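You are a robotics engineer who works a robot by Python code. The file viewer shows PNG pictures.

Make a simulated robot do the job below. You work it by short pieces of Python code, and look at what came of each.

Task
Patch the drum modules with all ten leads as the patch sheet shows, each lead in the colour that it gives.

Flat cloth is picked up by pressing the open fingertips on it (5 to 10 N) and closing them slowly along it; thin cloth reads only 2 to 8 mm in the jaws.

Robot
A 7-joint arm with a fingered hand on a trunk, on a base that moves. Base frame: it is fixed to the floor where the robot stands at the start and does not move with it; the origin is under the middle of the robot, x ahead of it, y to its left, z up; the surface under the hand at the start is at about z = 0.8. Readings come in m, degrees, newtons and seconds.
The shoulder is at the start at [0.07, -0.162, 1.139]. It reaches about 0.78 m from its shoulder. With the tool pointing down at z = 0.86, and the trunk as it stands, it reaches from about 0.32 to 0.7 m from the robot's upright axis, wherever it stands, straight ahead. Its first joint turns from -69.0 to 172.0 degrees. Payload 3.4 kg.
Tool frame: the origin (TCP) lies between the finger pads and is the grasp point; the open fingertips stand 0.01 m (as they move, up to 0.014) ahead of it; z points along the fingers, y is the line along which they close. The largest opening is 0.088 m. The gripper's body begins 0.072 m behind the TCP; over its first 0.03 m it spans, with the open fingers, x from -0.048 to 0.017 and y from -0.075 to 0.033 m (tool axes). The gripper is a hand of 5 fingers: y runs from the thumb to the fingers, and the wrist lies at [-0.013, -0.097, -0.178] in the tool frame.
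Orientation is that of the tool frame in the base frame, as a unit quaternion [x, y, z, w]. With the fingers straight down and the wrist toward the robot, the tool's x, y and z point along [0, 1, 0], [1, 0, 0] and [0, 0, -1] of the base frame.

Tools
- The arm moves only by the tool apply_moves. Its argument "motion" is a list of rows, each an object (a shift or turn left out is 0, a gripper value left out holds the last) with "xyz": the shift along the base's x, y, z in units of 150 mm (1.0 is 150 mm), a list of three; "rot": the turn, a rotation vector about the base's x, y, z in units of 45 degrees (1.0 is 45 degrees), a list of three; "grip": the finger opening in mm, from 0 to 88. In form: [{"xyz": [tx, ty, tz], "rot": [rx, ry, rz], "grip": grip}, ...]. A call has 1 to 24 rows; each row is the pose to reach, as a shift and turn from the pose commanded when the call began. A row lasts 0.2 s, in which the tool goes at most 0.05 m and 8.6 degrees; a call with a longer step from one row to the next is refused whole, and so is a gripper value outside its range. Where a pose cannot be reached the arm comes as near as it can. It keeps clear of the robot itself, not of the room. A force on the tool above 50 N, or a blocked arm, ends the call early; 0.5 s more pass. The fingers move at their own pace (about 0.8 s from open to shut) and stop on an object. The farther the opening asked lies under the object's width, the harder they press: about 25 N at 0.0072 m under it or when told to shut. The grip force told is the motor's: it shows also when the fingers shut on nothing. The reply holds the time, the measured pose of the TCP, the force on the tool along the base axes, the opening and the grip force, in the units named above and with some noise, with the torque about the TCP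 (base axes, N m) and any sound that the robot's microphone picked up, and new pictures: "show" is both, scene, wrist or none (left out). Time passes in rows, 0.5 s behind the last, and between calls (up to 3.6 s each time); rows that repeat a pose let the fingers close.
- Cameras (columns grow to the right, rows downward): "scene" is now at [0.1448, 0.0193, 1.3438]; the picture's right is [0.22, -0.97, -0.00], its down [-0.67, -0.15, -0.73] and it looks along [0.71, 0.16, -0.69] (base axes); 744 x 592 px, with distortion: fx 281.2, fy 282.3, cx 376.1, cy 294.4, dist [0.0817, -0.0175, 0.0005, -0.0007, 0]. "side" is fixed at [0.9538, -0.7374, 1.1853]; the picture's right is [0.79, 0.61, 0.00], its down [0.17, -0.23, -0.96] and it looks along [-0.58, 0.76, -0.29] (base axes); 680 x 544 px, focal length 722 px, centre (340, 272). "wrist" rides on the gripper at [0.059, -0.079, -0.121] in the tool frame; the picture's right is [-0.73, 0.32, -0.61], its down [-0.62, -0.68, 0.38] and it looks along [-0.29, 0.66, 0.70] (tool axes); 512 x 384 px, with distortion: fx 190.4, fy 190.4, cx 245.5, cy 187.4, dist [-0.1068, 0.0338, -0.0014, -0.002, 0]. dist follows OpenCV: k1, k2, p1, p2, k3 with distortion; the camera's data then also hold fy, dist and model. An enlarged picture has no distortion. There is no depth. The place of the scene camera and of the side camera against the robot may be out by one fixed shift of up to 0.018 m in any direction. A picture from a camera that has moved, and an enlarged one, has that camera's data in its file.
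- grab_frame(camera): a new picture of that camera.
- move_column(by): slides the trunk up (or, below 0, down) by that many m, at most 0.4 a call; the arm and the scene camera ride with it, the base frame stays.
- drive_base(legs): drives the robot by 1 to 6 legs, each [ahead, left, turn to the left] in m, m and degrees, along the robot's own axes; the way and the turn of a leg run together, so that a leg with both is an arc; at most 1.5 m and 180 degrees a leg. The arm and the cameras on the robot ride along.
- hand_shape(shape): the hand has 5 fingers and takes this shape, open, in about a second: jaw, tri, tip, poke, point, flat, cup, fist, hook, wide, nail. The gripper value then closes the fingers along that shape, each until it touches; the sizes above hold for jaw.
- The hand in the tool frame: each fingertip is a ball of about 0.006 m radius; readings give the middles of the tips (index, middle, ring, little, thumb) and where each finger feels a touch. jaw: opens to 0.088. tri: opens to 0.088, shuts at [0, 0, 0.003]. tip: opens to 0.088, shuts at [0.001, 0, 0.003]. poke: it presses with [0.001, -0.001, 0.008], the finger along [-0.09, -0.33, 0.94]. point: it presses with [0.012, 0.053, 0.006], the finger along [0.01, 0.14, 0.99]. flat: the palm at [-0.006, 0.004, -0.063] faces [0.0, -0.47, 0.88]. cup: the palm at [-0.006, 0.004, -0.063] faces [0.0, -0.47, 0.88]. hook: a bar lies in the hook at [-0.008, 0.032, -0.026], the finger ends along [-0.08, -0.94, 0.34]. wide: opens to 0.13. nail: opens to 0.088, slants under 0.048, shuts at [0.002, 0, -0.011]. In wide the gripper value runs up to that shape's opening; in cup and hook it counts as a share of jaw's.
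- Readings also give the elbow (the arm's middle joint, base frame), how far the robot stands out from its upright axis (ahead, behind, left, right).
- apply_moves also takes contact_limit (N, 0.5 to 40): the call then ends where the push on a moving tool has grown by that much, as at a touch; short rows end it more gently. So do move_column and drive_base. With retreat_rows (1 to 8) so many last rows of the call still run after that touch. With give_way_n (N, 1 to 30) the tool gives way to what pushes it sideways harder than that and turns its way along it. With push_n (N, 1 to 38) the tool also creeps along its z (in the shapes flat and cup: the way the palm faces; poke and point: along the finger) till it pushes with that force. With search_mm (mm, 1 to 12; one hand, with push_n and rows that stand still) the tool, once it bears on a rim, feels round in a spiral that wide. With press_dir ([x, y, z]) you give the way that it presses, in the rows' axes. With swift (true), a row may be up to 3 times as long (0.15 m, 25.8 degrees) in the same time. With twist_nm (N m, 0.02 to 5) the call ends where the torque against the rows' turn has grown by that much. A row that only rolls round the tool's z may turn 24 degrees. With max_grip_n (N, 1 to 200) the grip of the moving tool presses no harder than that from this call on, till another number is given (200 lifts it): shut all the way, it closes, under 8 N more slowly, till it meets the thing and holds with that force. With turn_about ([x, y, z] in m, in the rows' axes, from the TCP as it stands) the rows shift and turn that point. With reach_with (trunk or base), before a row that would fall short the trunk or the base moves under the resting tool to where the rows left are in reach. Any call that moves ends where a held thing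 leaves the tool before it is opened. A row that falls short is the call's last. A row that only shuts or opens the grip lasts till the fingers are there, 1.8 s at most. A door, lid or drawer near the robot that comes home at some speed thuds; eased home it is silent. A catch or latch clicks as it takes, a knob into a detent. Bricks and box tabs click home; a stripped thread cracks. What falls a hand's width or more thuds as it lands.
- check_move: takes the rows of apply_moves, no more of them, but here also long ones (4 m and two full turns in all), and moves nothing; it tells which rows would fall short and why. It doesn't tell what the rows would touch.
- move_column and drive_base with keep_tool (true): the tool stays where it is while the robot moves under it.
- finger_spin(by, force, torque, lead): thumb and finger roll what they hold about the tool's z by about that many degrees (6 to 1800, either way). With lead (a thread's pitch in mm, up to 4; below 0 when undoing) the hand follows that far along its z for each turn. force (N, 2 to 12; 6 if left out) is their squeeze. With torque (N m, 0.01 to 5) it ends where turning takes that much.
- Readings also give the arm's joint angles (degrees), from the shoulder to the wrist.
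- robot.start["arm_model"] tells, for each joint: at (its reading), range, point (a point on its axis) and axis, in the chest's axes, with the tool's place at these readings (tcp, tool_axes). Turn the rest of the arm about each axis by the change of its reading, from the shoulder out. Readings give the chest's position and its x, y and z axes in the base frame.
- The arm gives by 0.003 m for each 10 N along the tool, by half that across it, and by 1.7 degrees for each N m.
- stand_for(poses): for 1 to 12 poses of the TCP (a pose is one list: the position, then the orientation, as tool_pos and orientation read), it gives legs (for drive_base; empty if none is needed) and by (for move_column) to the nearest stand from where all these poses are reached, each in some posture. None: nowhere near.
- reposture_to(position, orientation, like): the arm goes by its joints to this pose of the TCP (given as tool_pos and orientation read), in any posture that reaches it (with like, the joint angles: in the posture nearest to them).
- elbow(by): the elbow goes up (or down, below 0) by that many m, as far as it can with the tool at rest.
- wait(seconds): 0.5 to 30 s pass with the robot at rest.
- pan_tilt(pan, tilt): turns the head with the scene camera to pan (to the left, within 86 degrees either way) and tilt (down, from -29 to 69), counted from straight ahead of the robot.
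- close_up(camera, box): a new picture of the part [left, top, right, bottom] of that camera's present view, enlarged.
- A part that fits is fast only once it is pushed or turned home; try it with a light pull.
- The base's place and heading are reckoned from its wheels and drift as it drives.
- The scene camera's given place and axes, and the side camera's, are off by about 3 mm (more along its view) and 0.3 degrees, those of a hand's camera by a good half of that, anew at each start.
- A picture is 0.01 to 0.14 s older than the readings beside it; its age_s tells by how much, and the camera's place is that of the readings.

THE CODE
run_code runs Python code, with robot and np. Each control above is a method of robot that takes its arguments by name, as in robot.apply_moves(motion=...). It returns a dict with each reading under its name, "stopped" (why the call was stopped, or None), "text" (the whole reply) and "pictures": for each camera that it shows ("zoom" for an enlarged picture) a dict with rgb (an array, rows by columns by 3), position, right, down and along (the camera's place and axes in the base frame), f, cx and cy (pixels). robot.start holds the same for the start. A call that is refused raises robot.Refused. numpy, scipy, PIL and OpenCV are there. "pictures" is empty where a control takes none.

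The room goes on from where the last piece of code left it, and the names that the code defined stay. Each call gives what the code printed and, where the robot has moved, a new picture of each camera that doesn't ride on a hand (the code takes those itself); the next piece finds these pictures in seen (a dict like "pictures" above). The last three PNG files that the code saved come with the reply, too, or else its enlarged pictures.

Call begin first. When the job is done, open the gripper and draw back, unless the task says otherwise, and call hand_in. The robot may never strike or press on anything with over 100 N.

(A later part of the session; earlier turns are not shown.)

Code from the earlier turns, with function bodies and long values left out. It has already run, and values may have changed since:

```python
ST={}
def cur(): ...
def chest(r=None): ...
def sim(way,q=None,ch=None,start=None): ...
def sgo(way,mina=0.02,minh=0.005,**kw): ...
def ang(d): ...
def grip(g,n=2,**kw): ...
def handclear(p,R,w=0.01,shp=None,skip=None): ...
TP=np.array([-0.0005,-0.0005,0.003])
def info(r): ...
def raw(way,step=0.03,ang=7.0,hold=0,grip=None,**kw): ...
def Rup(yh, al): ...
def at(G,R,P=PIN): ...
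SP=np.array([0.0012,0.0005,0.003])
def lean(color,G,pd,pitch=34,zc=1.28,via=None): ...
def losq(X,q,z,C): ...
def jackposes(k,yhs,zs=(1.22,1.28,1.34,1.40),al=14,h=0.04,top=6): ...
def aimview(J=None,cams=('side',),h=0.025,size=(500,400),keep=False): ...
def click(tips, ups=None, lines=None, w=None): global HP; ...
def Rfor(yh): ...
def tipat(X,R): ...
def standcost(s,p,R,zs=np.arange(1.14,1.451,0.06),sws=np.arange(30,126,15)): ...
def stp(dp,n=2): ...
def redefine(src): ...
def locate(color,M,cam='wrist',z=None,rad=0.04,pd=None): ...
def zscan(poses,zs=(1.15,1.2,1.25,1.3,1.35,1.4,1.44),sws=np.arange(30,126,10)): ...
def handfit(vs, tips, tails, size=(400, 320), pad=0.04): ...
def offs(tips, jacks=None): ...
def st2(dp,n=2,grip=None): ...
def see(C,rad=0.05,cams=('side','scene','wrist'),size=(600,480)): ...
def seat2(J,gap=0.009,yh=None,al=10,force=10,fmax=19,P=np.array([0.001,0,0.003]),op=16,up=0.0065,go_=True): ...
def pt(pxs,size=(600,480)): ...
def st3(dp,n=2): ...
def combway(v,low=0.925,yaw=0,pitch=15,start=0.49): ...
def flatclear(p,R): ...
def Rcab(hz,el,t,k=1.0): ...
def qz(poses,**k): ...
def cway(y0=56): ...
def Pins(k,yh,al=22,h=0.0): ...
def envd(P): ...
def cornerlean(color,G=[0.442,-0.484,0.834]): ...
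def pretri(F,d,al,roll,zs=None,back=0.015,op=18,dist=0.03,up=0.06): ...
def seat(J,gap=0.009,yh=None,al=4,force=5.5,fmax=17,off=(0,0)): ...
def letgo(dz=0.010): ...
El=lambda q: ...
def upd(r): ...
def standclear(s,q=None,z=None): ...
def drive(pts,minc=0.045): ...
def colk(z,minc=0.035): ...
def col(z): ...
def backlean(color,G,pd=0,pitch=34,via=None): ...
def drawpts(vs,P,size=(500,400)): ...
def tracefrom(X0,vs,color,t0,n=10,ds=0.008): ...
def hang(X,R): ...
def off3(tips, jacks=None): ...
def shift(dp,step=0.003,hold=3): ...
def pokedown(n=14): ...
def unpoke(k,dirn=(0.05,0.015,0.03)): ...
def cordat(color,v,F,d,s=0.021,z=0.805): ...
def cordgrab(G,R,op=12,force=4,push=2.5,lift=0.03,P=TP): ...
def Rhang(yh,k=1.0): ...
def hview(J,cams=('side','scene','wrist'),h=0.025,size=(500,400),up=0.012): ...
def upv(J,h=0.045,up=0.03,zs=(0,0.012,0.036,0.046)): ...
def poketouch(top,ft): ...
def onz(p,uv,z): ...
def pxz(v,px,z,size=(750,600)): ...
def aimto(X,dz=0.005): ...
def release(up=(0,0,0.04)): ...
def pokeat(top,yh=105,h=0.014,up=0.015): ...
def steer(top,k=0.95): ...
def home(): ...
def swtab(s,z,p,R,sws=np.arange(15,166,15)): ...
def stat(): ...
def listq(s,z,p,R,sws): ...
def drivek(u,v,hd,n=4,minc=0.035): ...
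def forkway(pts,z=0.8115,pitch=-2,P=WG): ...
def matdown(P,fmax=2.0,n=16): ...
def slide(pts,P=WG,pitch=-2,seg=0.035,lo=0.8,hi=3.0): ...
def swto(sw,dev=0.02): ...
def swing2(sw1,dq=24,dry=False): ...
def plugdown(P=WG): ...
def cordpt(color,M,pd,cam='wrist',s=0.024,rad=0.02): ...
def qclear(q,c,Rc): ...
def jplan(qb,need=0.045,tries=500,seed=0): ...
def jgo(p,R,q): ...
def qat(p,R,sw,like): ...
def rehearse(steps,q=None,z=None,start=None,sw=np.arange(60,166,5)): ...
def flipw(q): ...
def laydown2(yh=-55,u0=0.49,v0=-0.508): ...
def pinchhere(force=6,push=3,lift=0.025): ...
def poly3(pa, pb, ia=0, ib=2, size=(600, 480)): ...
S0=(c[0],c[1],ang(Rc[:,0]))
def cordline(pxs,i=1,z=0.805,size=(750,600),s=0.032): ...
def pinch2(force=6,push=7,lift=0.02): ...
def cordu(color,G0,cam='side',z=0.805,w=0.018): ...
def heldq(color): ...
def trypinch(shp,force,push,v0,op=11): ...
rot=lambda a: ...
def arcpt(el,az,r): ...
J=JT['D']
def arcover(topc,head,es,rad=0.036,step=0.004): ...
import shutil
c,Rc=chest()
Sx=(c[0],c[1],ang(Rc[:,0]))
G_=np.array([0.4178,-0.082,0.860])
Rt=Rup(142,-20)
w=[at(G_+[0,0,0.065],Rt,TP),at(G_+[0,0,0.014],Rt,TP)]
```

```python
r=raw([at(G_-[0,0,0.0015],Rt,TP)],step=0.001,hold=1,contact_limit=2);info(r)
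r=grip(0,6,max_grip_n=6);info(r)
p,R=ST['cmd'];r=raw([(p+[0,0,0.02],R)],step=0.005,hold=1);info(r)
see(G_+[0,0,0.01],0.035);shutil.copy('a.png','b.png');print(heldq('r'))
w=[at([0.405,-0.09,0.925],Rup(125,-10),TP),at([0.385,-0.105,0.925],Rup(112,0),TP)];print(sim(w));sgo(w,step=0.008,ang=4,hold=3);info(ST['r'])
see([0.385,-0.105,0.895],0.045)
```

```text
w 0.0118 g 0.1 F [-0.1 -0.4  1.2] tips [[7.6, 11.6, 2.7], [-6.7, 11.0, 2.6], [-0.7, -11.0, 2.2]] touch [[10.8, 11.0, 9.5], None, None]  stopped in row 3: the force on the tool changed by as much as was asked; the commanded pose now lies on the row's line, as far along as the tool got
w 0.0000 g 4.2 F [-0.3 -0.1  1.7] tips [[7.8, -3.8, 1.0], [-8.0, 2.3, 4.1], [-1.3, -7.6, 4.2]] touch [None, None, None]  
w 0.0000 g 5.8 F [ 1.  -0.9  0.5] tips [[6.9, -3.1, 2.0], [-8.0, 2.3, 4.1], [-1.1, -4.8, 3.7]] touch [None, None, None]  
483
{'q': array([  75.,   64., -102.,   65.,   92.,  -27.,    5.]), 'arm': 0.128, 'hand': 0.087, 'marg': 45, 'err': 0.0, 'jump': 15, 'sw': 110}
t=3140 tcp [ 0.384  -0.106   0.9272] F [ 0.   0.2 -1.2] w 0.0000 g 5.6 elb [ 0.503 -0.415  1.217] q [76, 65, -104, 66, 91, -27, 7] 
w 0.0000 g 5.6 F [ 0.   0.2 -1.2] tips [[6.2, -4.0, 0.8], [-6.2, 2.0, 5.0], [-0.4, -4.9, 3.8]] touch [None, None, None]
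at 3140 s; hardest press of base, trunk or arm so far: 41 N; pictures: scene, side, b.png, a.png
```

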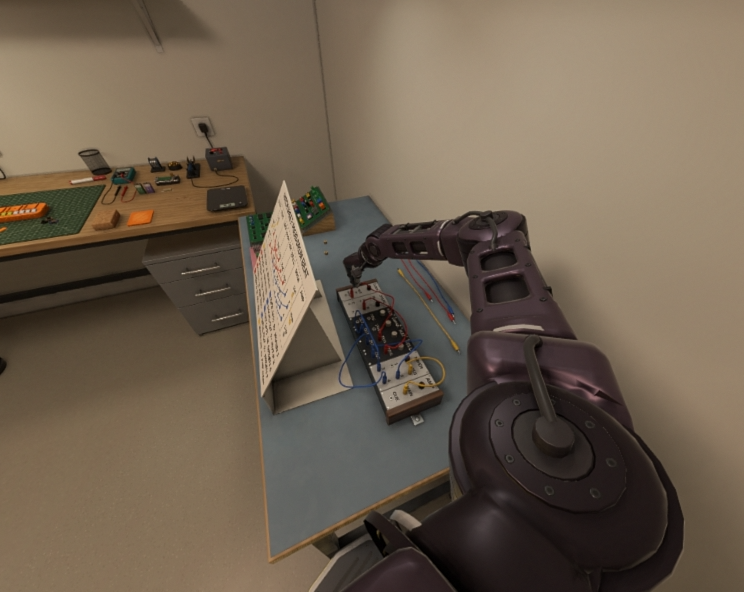

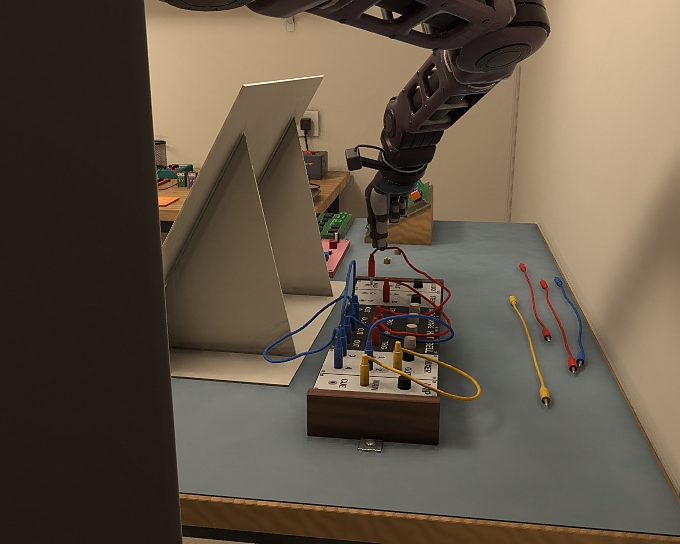

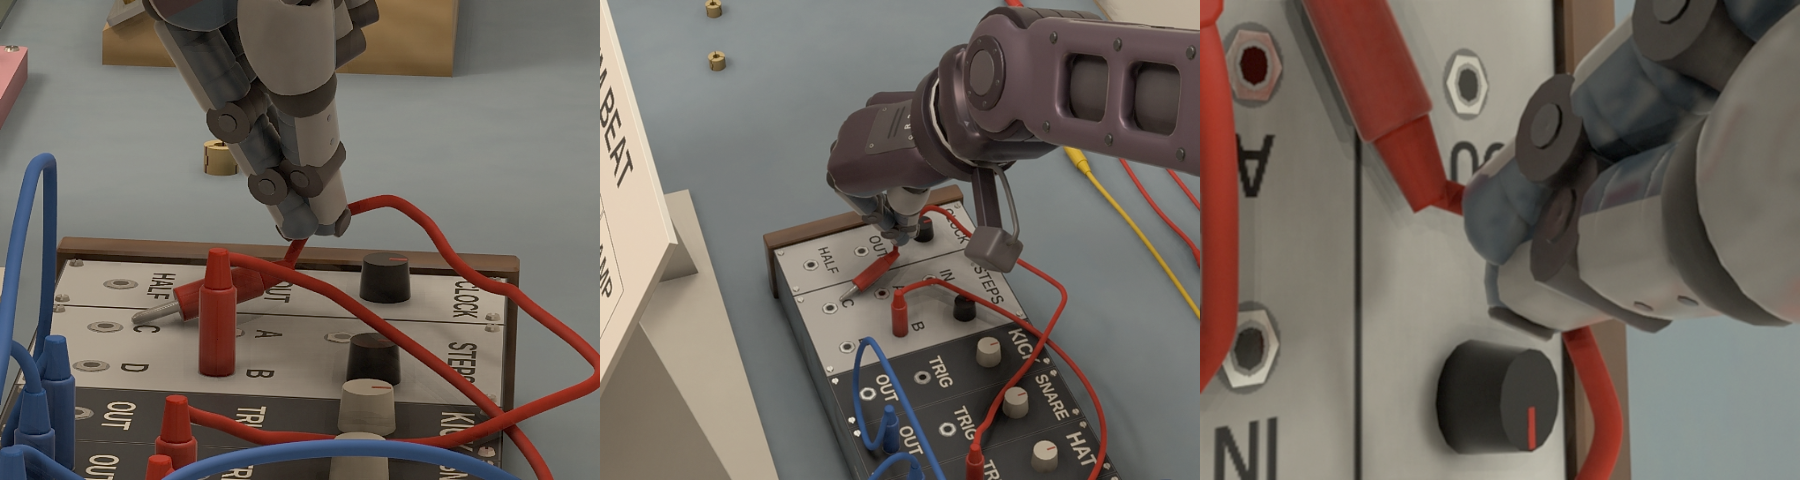

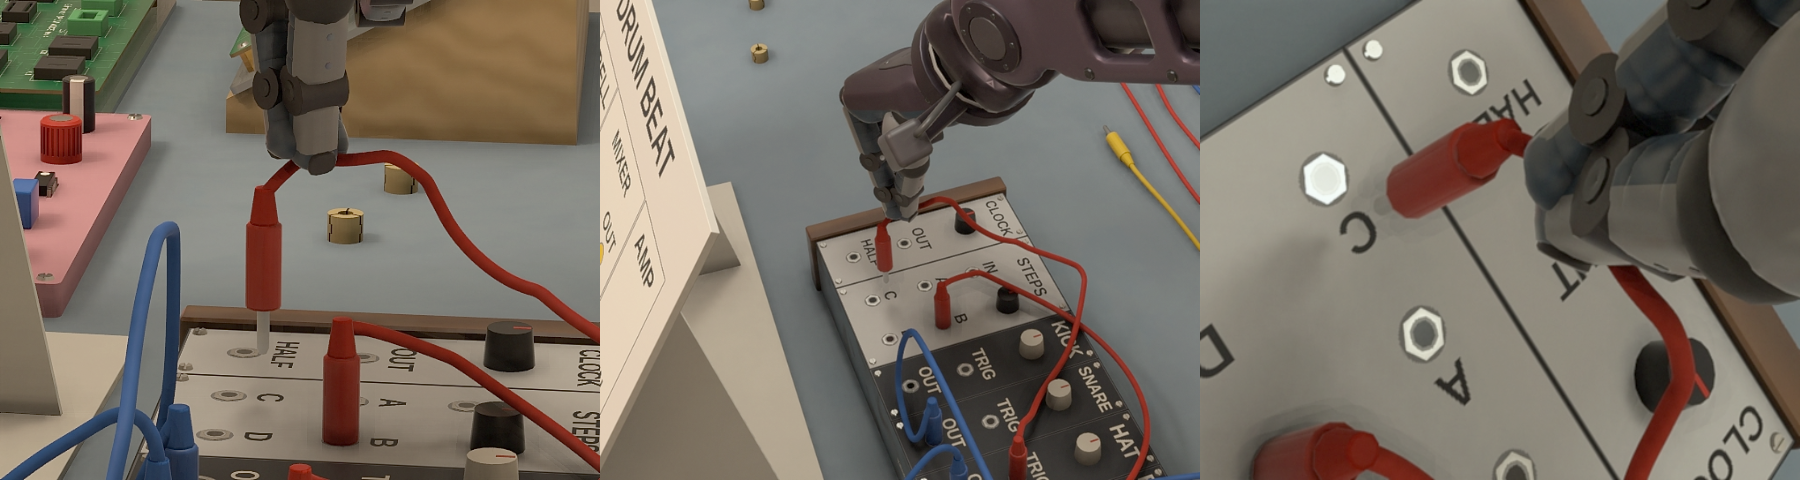

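```python
X,e=pt([(263,353),(886,283),(1378,210)]);Tp,e2=pt([(262,187),(883,223),(1510,130)]);pm,Rm=cur()
print(X,e,Tp,e2,'top in tool',(Rm.T@(Tp-pm)*1e3).round(1),'tip in tool',(Rm.T@(X-pm)*1e3).round(1))
d=J+[0,0,0.004]-X;p,R=ST['cmd'];w=[(p+[d[0],0,0],R),(p+[d[0],d[1],0],R),(p+d,R)];print(sim(w),handclear(*w[-1],shp='tri'))
raw(w,step=0.004,hold=6);hview(J,h=0.016,up=0.008)
```

```text
[ 0.3737 -0.1042  0.8621] [1.  0.5 1.5] [ 0.3735 -0.1036  0.9102] [0.6 2.3 2.3] top in tool [ 8.8  6.1 17.1] tip in tool [ 8.8  5.7 65.1]
{'q': array([  77.,   68., -108.,   76.,   77.,  -24.,   23.]), 'arm': 0.12, 'hand': 0.091, 'marg': 39, 'err': 0.0, 'jump': 7, 'sw': 113} [(30.5, 'B', [0, -12, 3]), (61.6, 'case', [0, -12, 3]), (67.0, 'S_O', [0, -12, 3])]
side [249 318] scene [257 283] wrist [196 227]
at 3145 s; hardest press of base, trunk or arm so far: 41 N; pictures: scene, side, a.png
```

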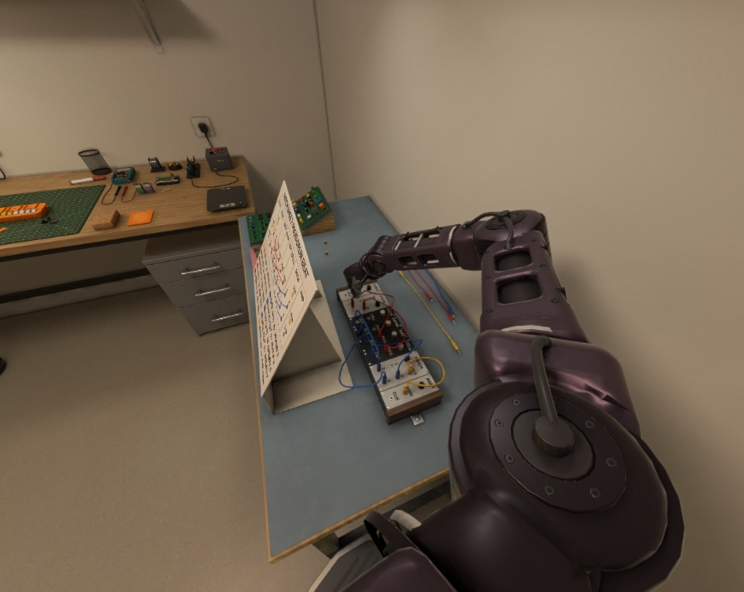

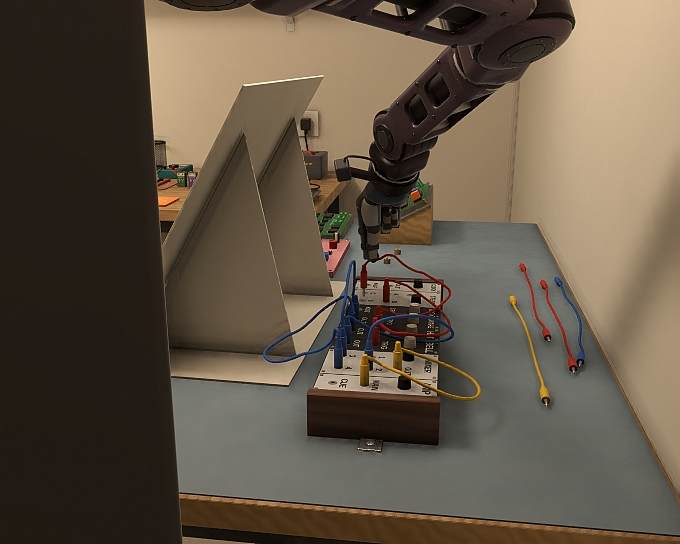

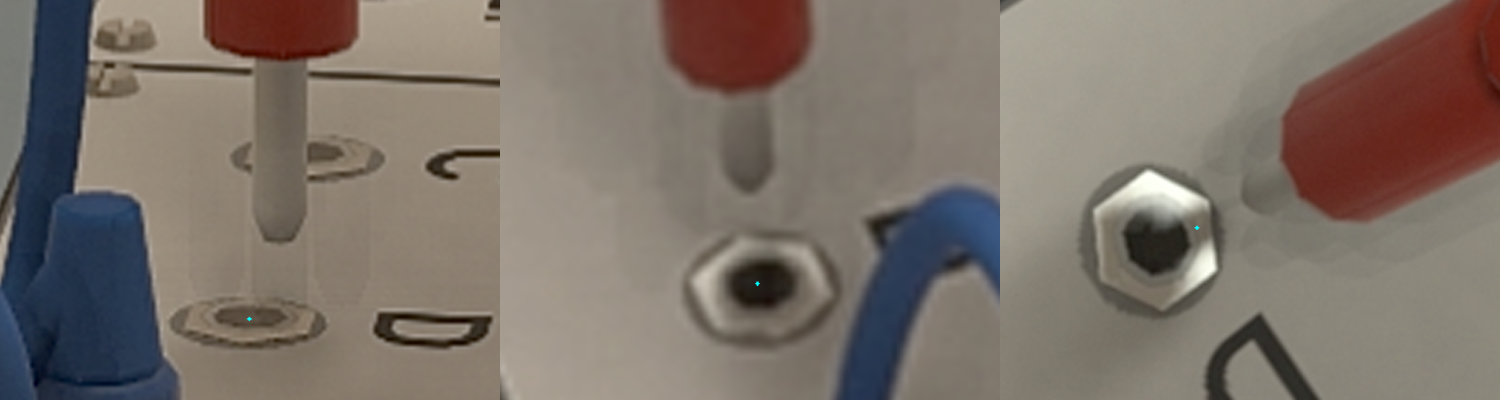

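```python
d=off3([(279,240),(249,190),(254,196)],[(249,317),(259,284),(156,240)])
shift(-d+[0,0,0.0012],step=0.001,hold=5);hview(J,h=0.016,up=0.008)
```

```text
tip - jack [1.3 5.5 3.3] [0.1 0.3 0.2]
side [249 318] scene [257 283] wrist [195 227]
at 3147 s; hardest press of base, trunk or arm so far: 41 N; pictures: scene, side, a.png
```

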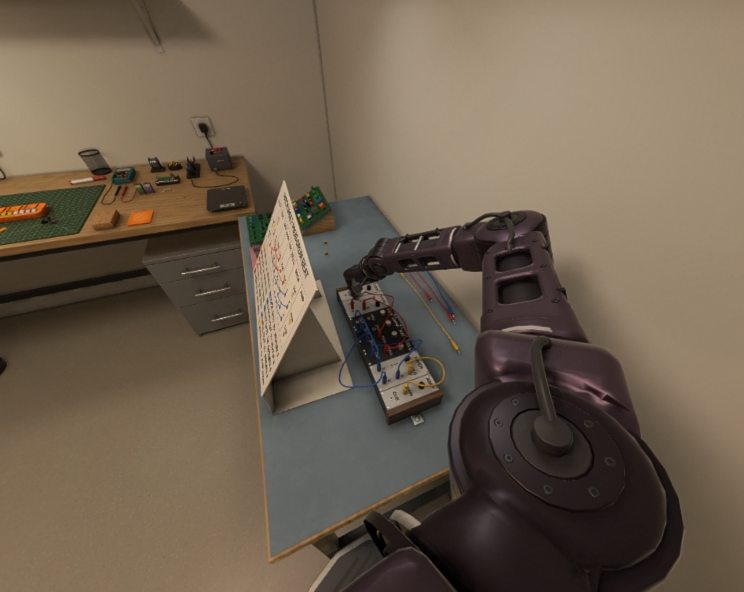

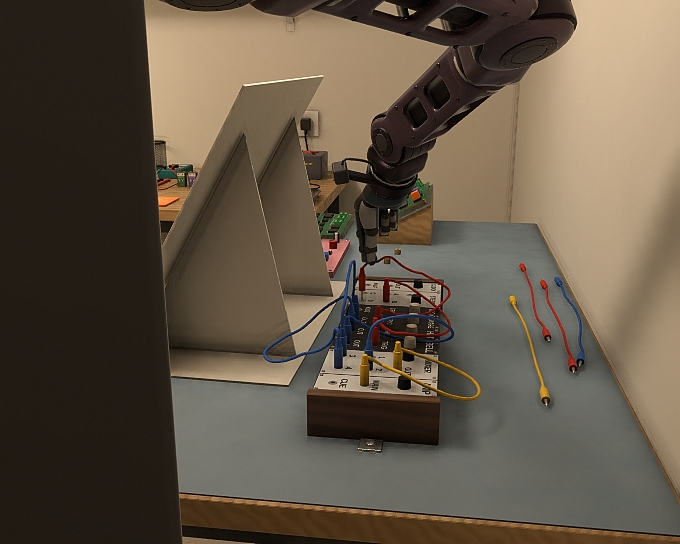

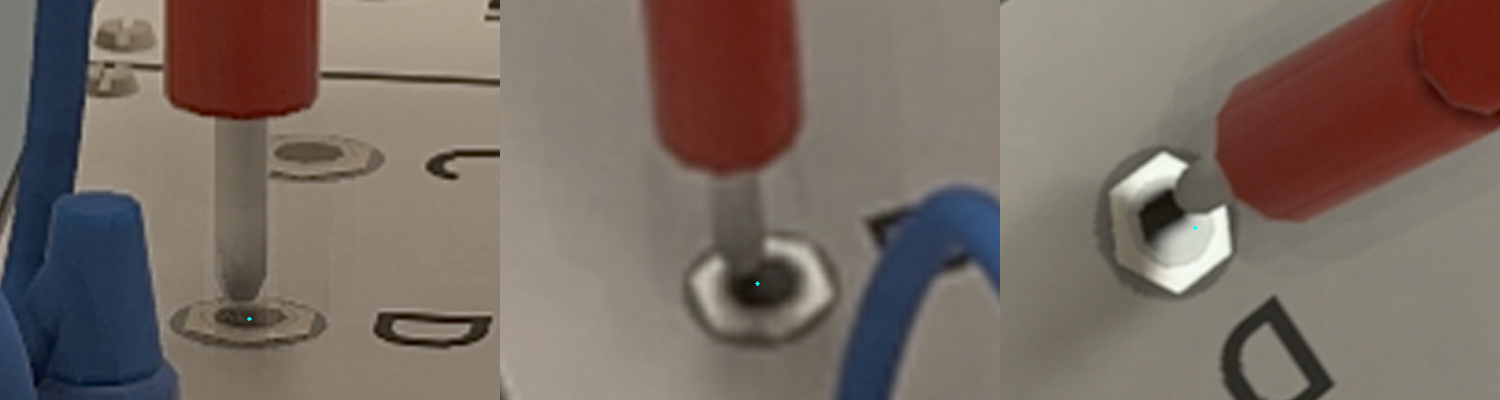

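```python
d=off3([(241,299),(241,270),(188,196)],[(249,317),(259,284),(172,222)])
shift([-d[0],-d[1],0],step=0.001,hold=4)
p,R=ST['cmd'];r=raw([(p+[0,0,-0.0052],R)],step=0.002,hold=3);info(r);upv(J,h=0.04,up=0.028)
```

```text
tip - jack [-0.8  1.5  0.6] [0.1 0.3 0.2]
w 0.0000 g 5.8 F [ 0.7  1.1 -0.2] tips [[6.2, -4.0, 0.8], [-6.2, 2.0, 5.0], [-0.4, -4.9, 3.8]] touch [None, None, None]  
side [248 366] scene [260 316] wrist [170 240]
at 3150 s; hardest press of base, trunk or arm so far: 41 N; pictures: scene, side, a.png
```

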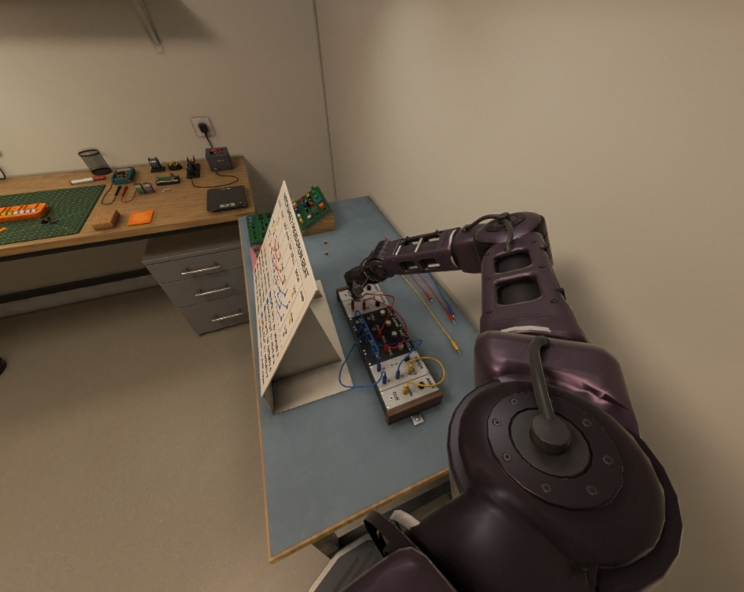

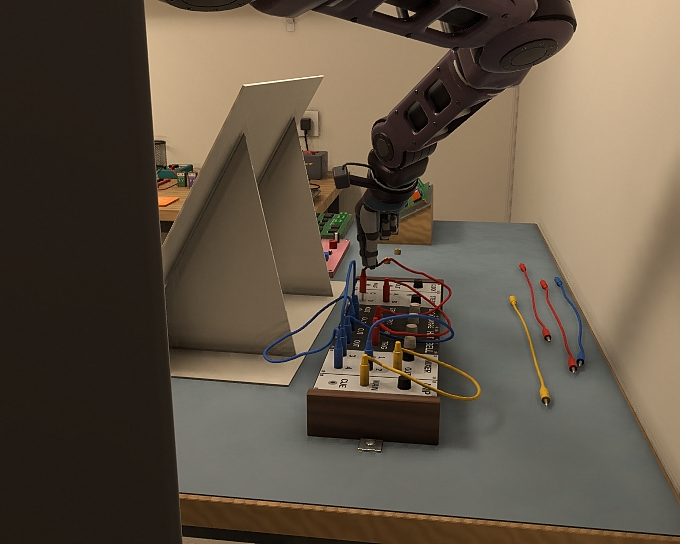

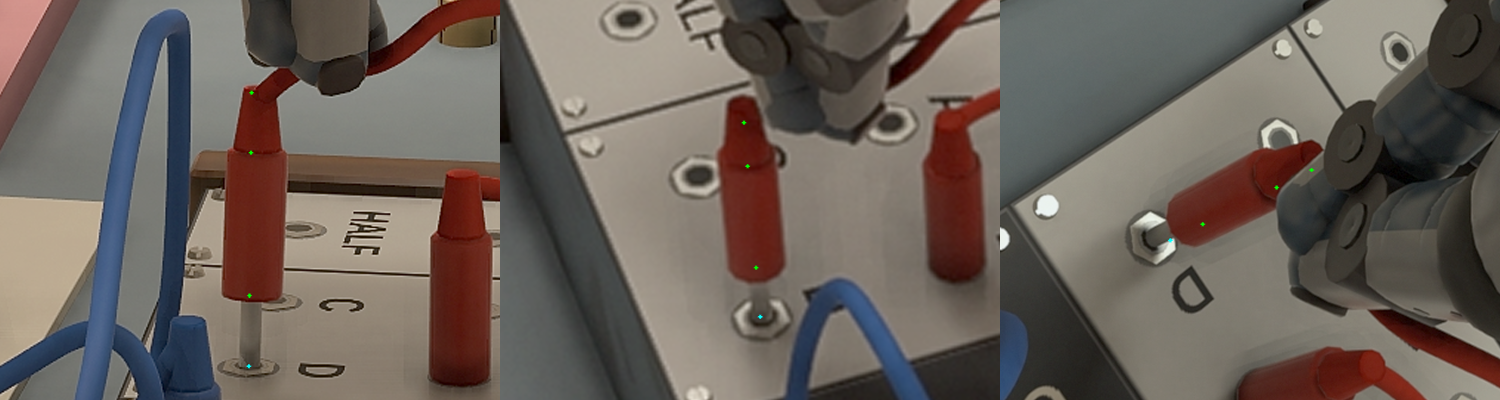

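```python
p,R=ST['cmd'];r=raw([(p+[0.001,-0.001,-0.004],R)],step=0.001,hold=2)
upv(J,h=0.06,up=0.03);shutil.copy('a.png','b.png')
for w in (3.2,6.4): r=grip(w,2)
info(r);upv(J,h=0.06,up=0.03)
```

```text
side [249 318] scene [257 283] wrist [192 230] 
w 0.0041 g 0.0 F [-0.4 -0.6  0.2] tips [[6.6, 8.9, 4.7], [-7.6, 8.6, 3.4], [0.1, -9.7, 3.0]] touch [None, None, None]  
side [249 318] scene [257 283] wrist [192 230]
at 3154 s; hardest press of base, trunk or arm so far: 41 N; pictures: scene, side, b.png, a.png
```

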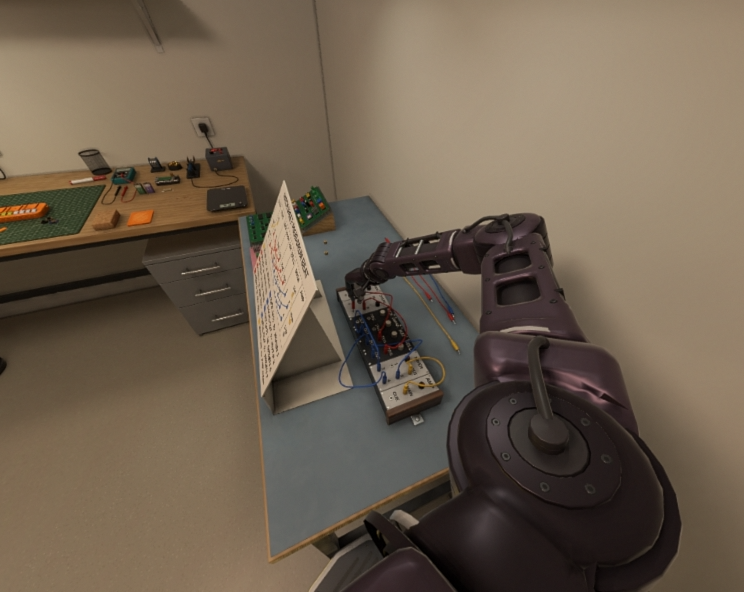

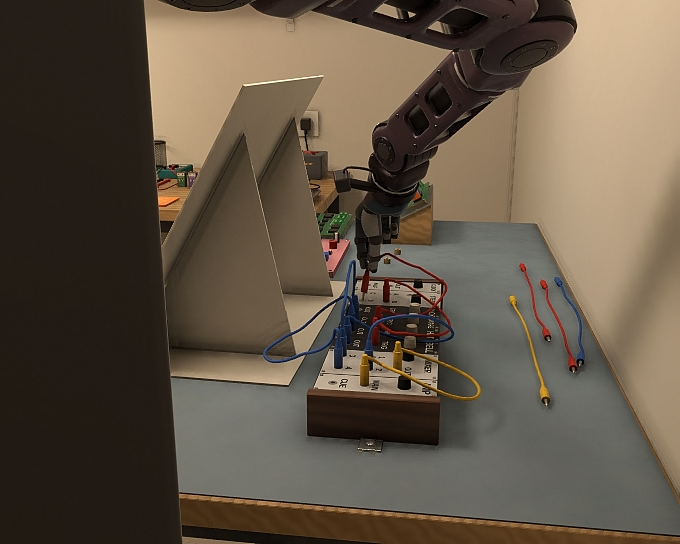

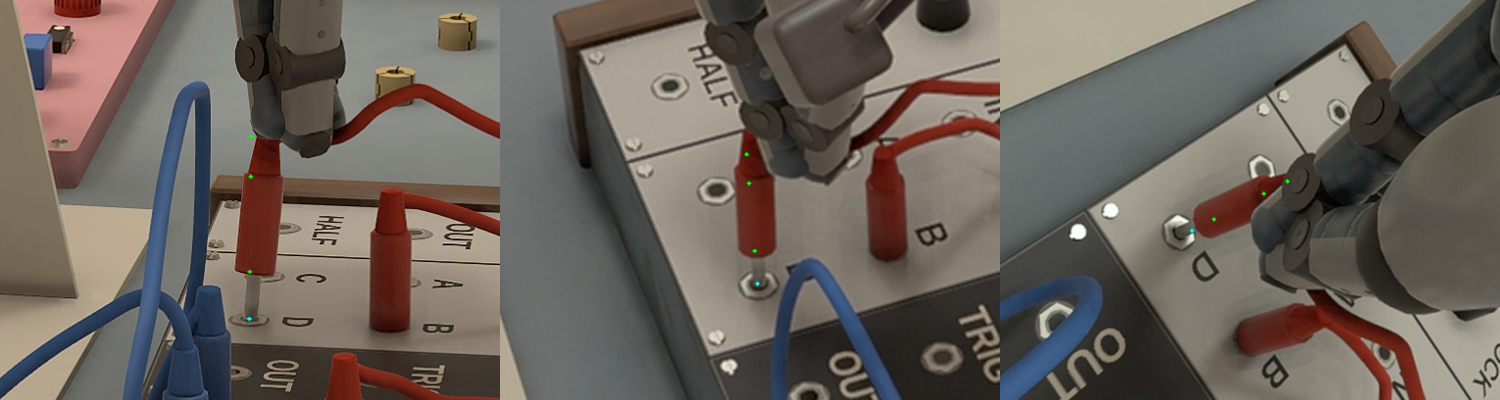

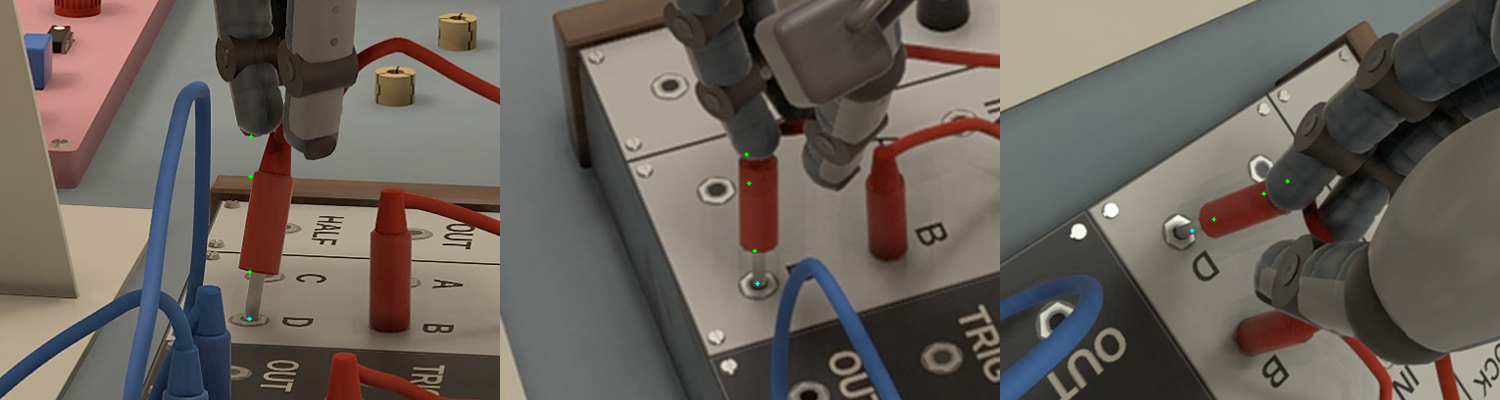

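```python
b1=off3([(259,268),(258,243),(214,221)],[(249,319),(258,285),(178,232)])
b2=off3([(273,173),(259,160),None],[(249,319),(258,285),None])
pm,Rm=cur();print('tips',[((pm+Rm@np.array(f)-J)*1e3).round(1).tolist() for f in ST['r']['fingertips']],'TP',((pm+Rm@TP-J)*1e3).round(1))
hview(J,h=0.03,up=0.045,size=(600,520))
```

```text
tip - jack [ 2.   3.2 11.9] [0.1 0.5 0.4]
tip - jack [ 4.7  7.9 34.8] [0.2 0.2]
tips [[1.3, -3.5, 53.9], [14.6, 1.6, 55.2], [31.8, -6.7, 105.4], [41.9, -4.2, 110.1], [14.3, -18.2, 55.6]] TP [11.4 -9.5 55.6]
side [296 686] scene [325 559] wrist [ 90 368]
at 3154 s; hardest press of base, trunk or arm so far: 41 N; pictures: a.png
```

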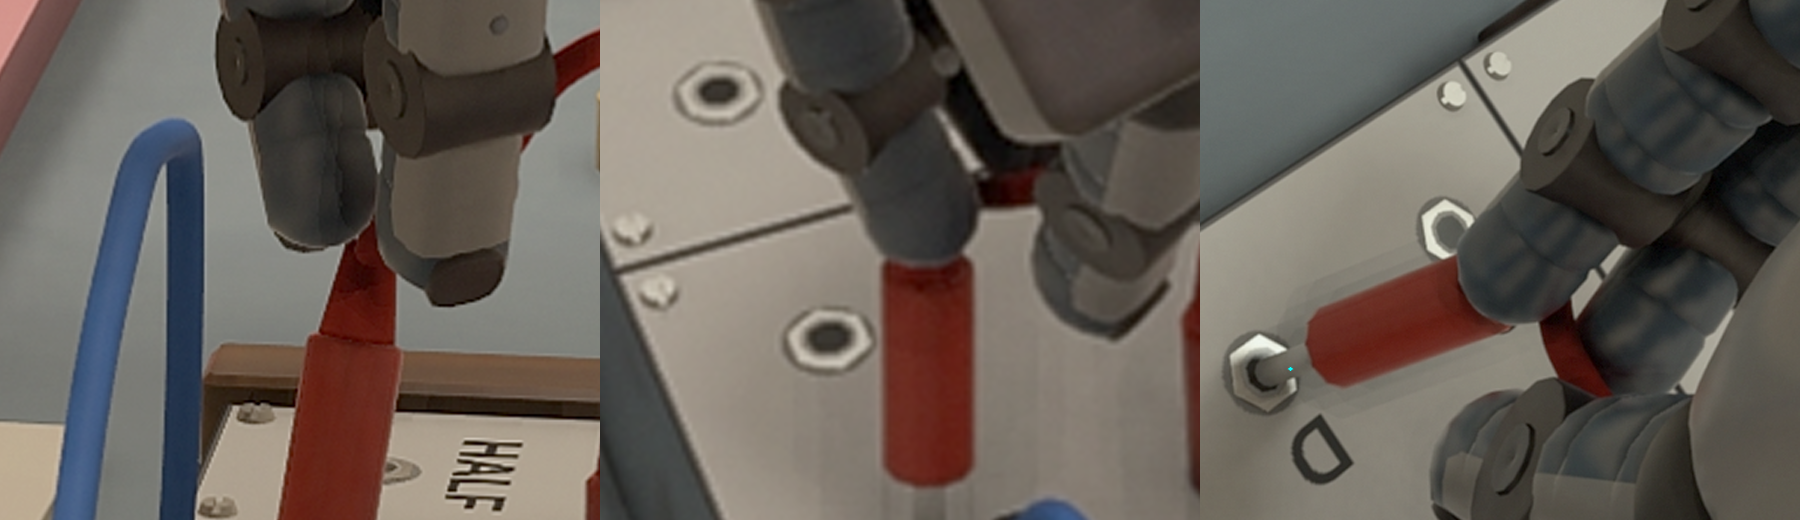

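```python
r=grip(0,6,max_grip_n=8);info(r)
pm,Rm=cur();print('tips',[((pm+Rm@np.array(f)-J)*1e3).round(1).tolist() for f in ST['r']['fingertips']],'TP',((pm+Rm@TP-J)*1e3).round(1))
upv(J,h=0.04,up=0.03)
```

```text
w 0.0000 g 8.0 F [-0.1  0.3  1.3] tips [[6.6, -1.9, 2.1], [-5.7, 3.7, 5.0], [-0.9, -5.8, 4.5]] touch [None, None, None]  
tips [[5.3, -13.5, 56.5], [14.6, -3.7, 53.6], [32.9, -5.8, 112.6], [41.7, -2.0, 116.9], [13.7, -14.3, 54.1]] TP [11.4 -9.5 55.6]
side [248 378] scene [260 325] wrist [163 245]
at 3155 s; hardest press of base, trunk or arm so far: 41 N; pictures: scene, side, a.png
```

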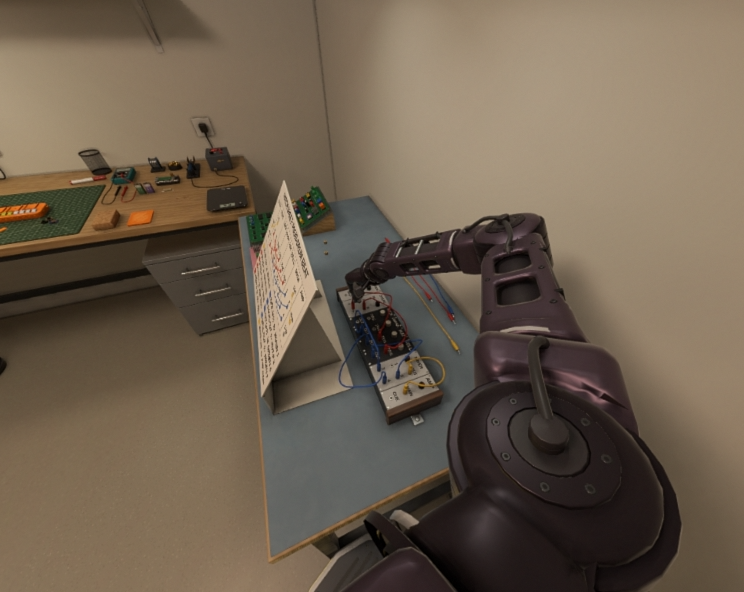

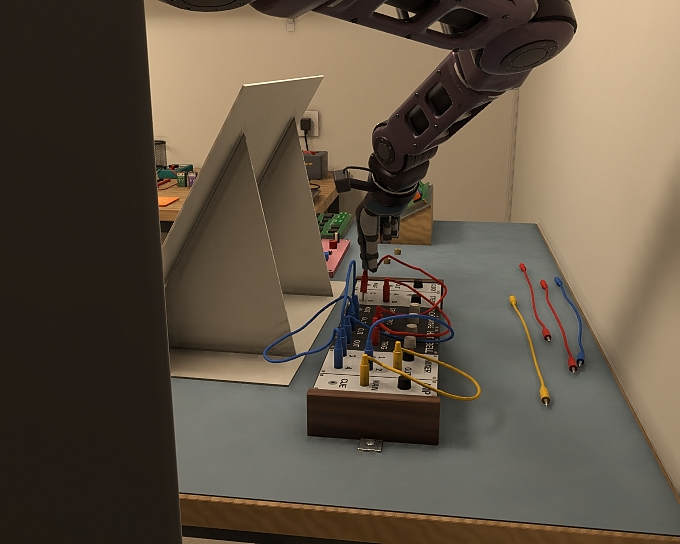

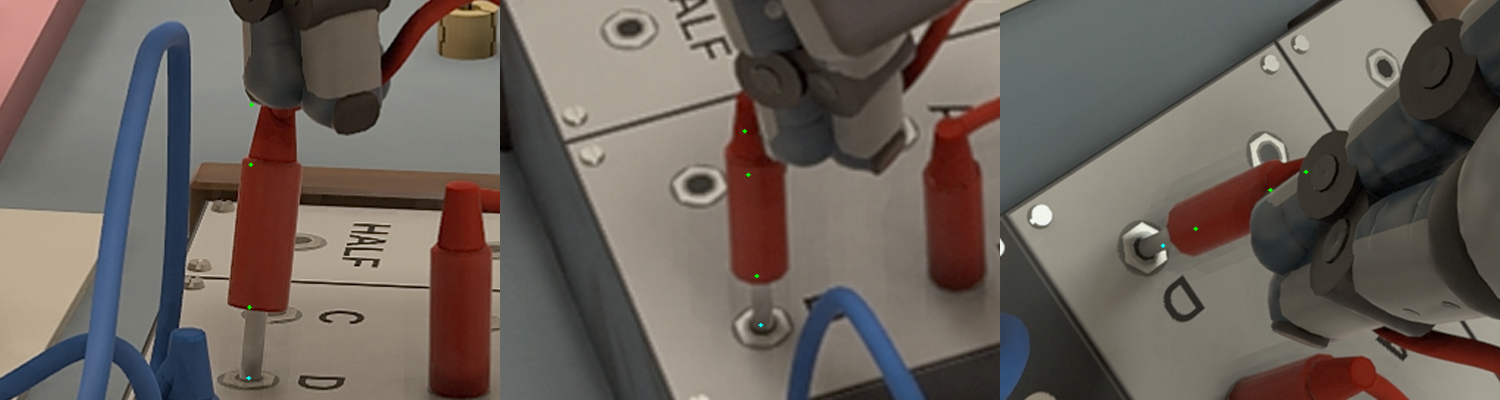

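```python
p,R=ST['cmd'];raw([(p+[0,-0.001,0.003],R)],step=0.001,hold=1)
for w in (3.2,6.4,10): r=grip(w,2)
upv(J,h=0.06,up=0.03);shutil.copy('a.png','b.png')
p,R=ST['cmd'];G=J+np.array([0.0075,0.008,0.0595]);r=raw([at(G,R,TP)],step=0.0012,hold=2);info(r)
upv(J,h=0.06,up=0.03)
```

```text
side [249 318] scene [257 283] wrist [192 230] 
w 0.0083 g 0.1 F [0.1 0.7 0.3] tips [[7.1, 11.2, 3.2], [-7.1, 10.9, 3.6], [-0.1, -11.9, 3.0]] touch [None, None, None]  
side [249 318] scene [257 283] wrist [198 224]
at 3164 s; hardest press of base, trunk or arm so far: 41 N; pictures: scene, side, b.png, a.png
```

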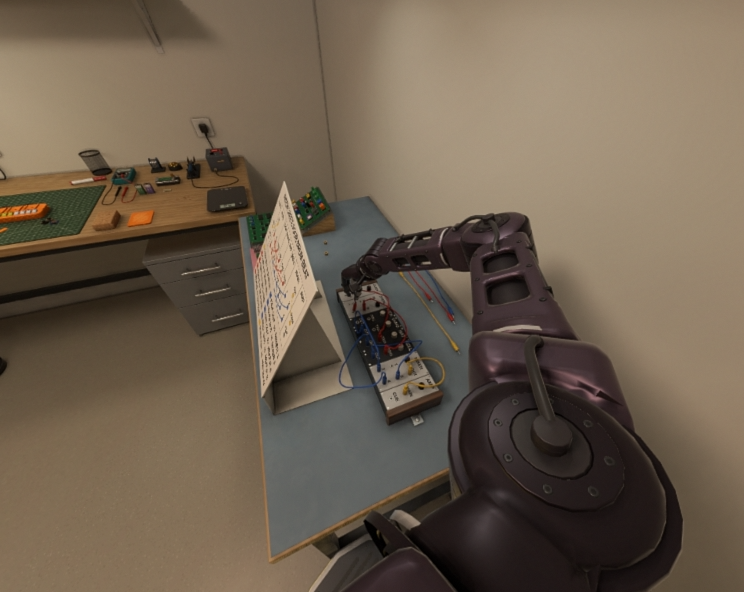

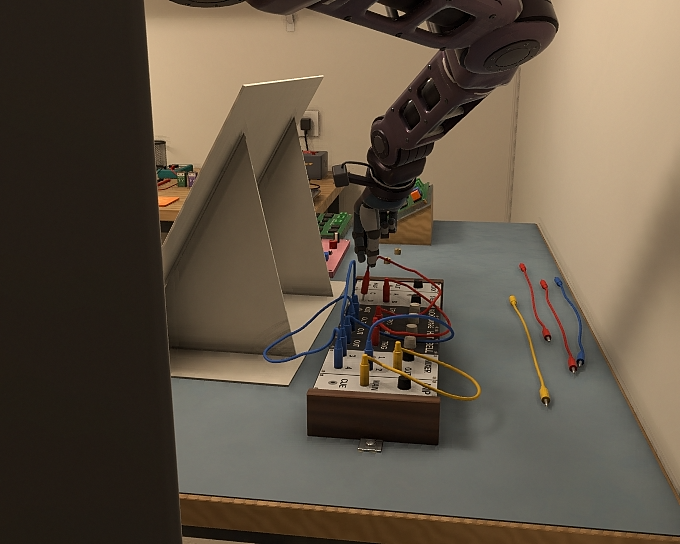

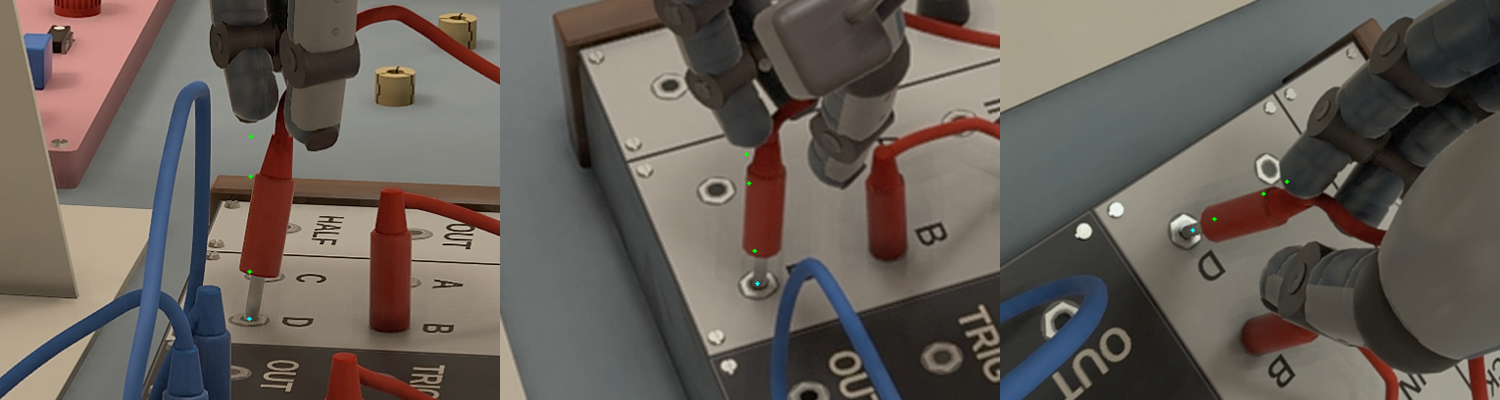

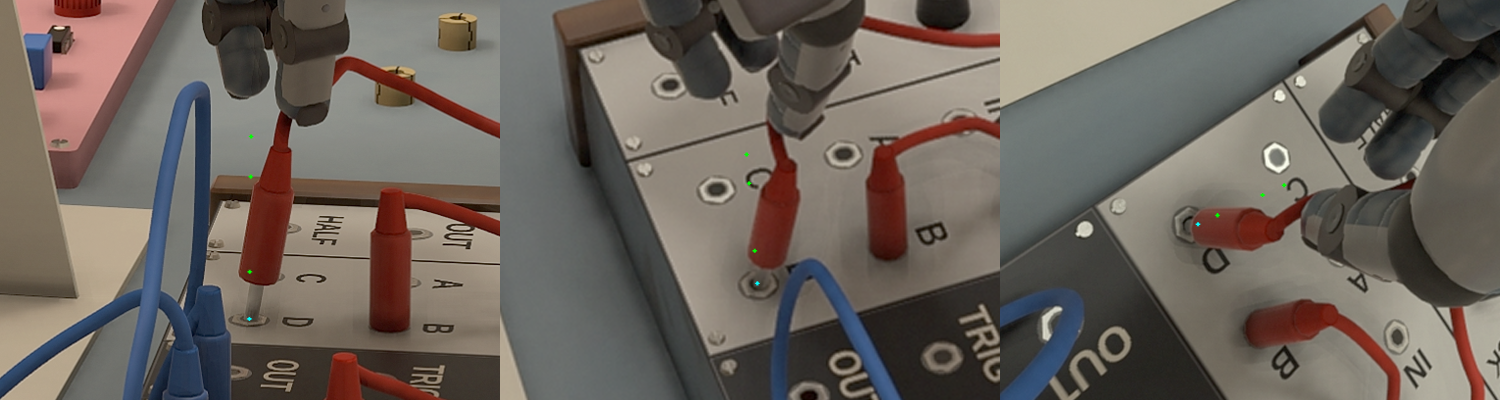

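```python
top=off3([(280,147),(286,168),(272,231)],[(249,319),(258,285),(186,225)])
p,R=ST['cmd'];r=grip(15,2);G=J+np.array([0.0078,-0.003,0.0585]);r=raw([at(G,R,TP)],step=0.0012,hold=2);r=grip(19,2);info(r)
upv(J,h=0.05,up=0.035)
```

```text
tip - jack [ 7.6 -6.2 45.5] [0.1 0.3 0.2]
w 0.0176 g 0.2 F [ 0.5 -0.5  1.4] tips [[6.9, 14.7, 3.5], [-6.8, 14.4, 3.0], [-1.2, -15.9, 3.3]] touch [None, None, None]  
side [248 366] scene [260 316] wrist [171 238]
at 3168 s; hardest press of base, trunk or arm so far: 41 N; pictures: scene, side, a.png
```

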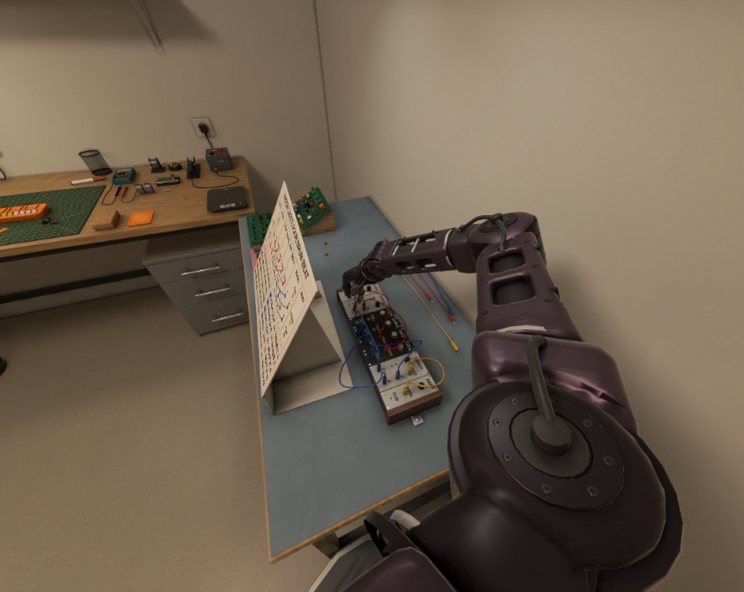

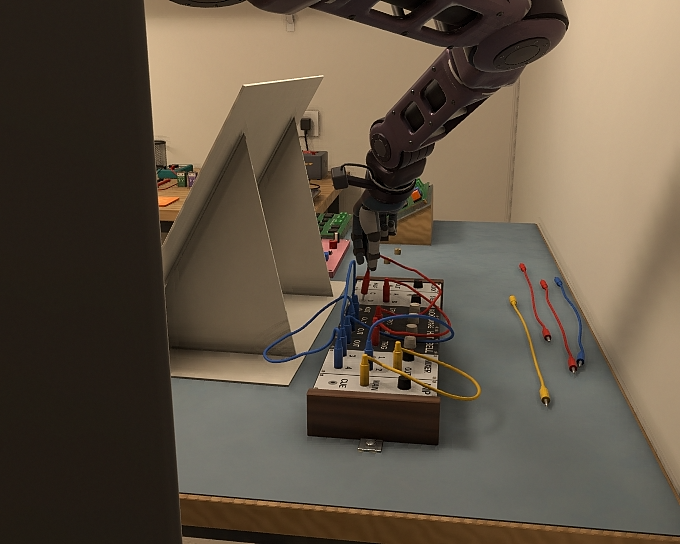

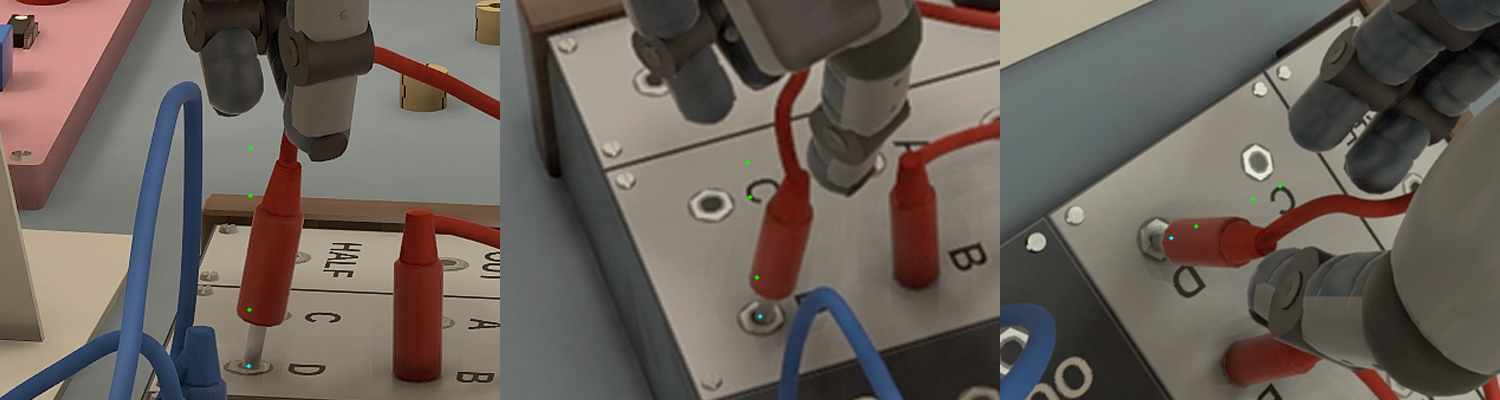

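```python
top=off3([(290,163),(296,177),(268,240)],[(248,366),(260,317),(158,240)])
def taperhold(top,yh=None,al=4,force=5.5,op=16):
    p,R=ST['cmd'];yh=ang(R[:,1]) if yh is None else yh;R=Rup(yh,al)
    G=J+np.r_[top[:2]*0.92,0.0428];G0=G.copy();G0[2]=max((p+R@SP)[2],G[2])
    r=raw([(G0-R@SP,R),(G-R@SP,R)],step=0.002,ang=2,hold=2)
    r=grip(0,8,max_grip_n=force);info(r)
    G=J+[0,0,0.043];r=raw([(G-R@SP,R)],step=0.0012,hold=3);info(r)
taperhold(top);upv(J,h=0.04,up=0.028)
```

```text
tip - jack [ 8.2 -5.4 44.5] [0.4 0.3 0.3]
w 0.0000 g 4.1 F [-1.1  0.3  1.1] tips [[7.9, 5.1, 3.8], [-6.8, 4.0, 1.4], [-3.3, -5.3, 1.6]] touch [[5.5, 3.2, 5.7], [-1.3, 2.7, 2.1], [-0.1, -0.5, 2.4]]  
w 0.0000 g 5.3 F [ 0.1 -0.4  0.5] tips [[7.9, 5.1, 3.8], [-6.4, 3.1, 2.0], [-2.5, -4.1, 1.7]] touch [[4.0, 4.1, 5.5], [-1.9, 2.3, 2.5], [-0.9, -0.1, 2.7]]  
side [248 366] scene [260 316] wrist [173 241]
at 3175 s; hardest press of base, trunk or arm so far: 41 N; pictures: scene, side, a.png
```

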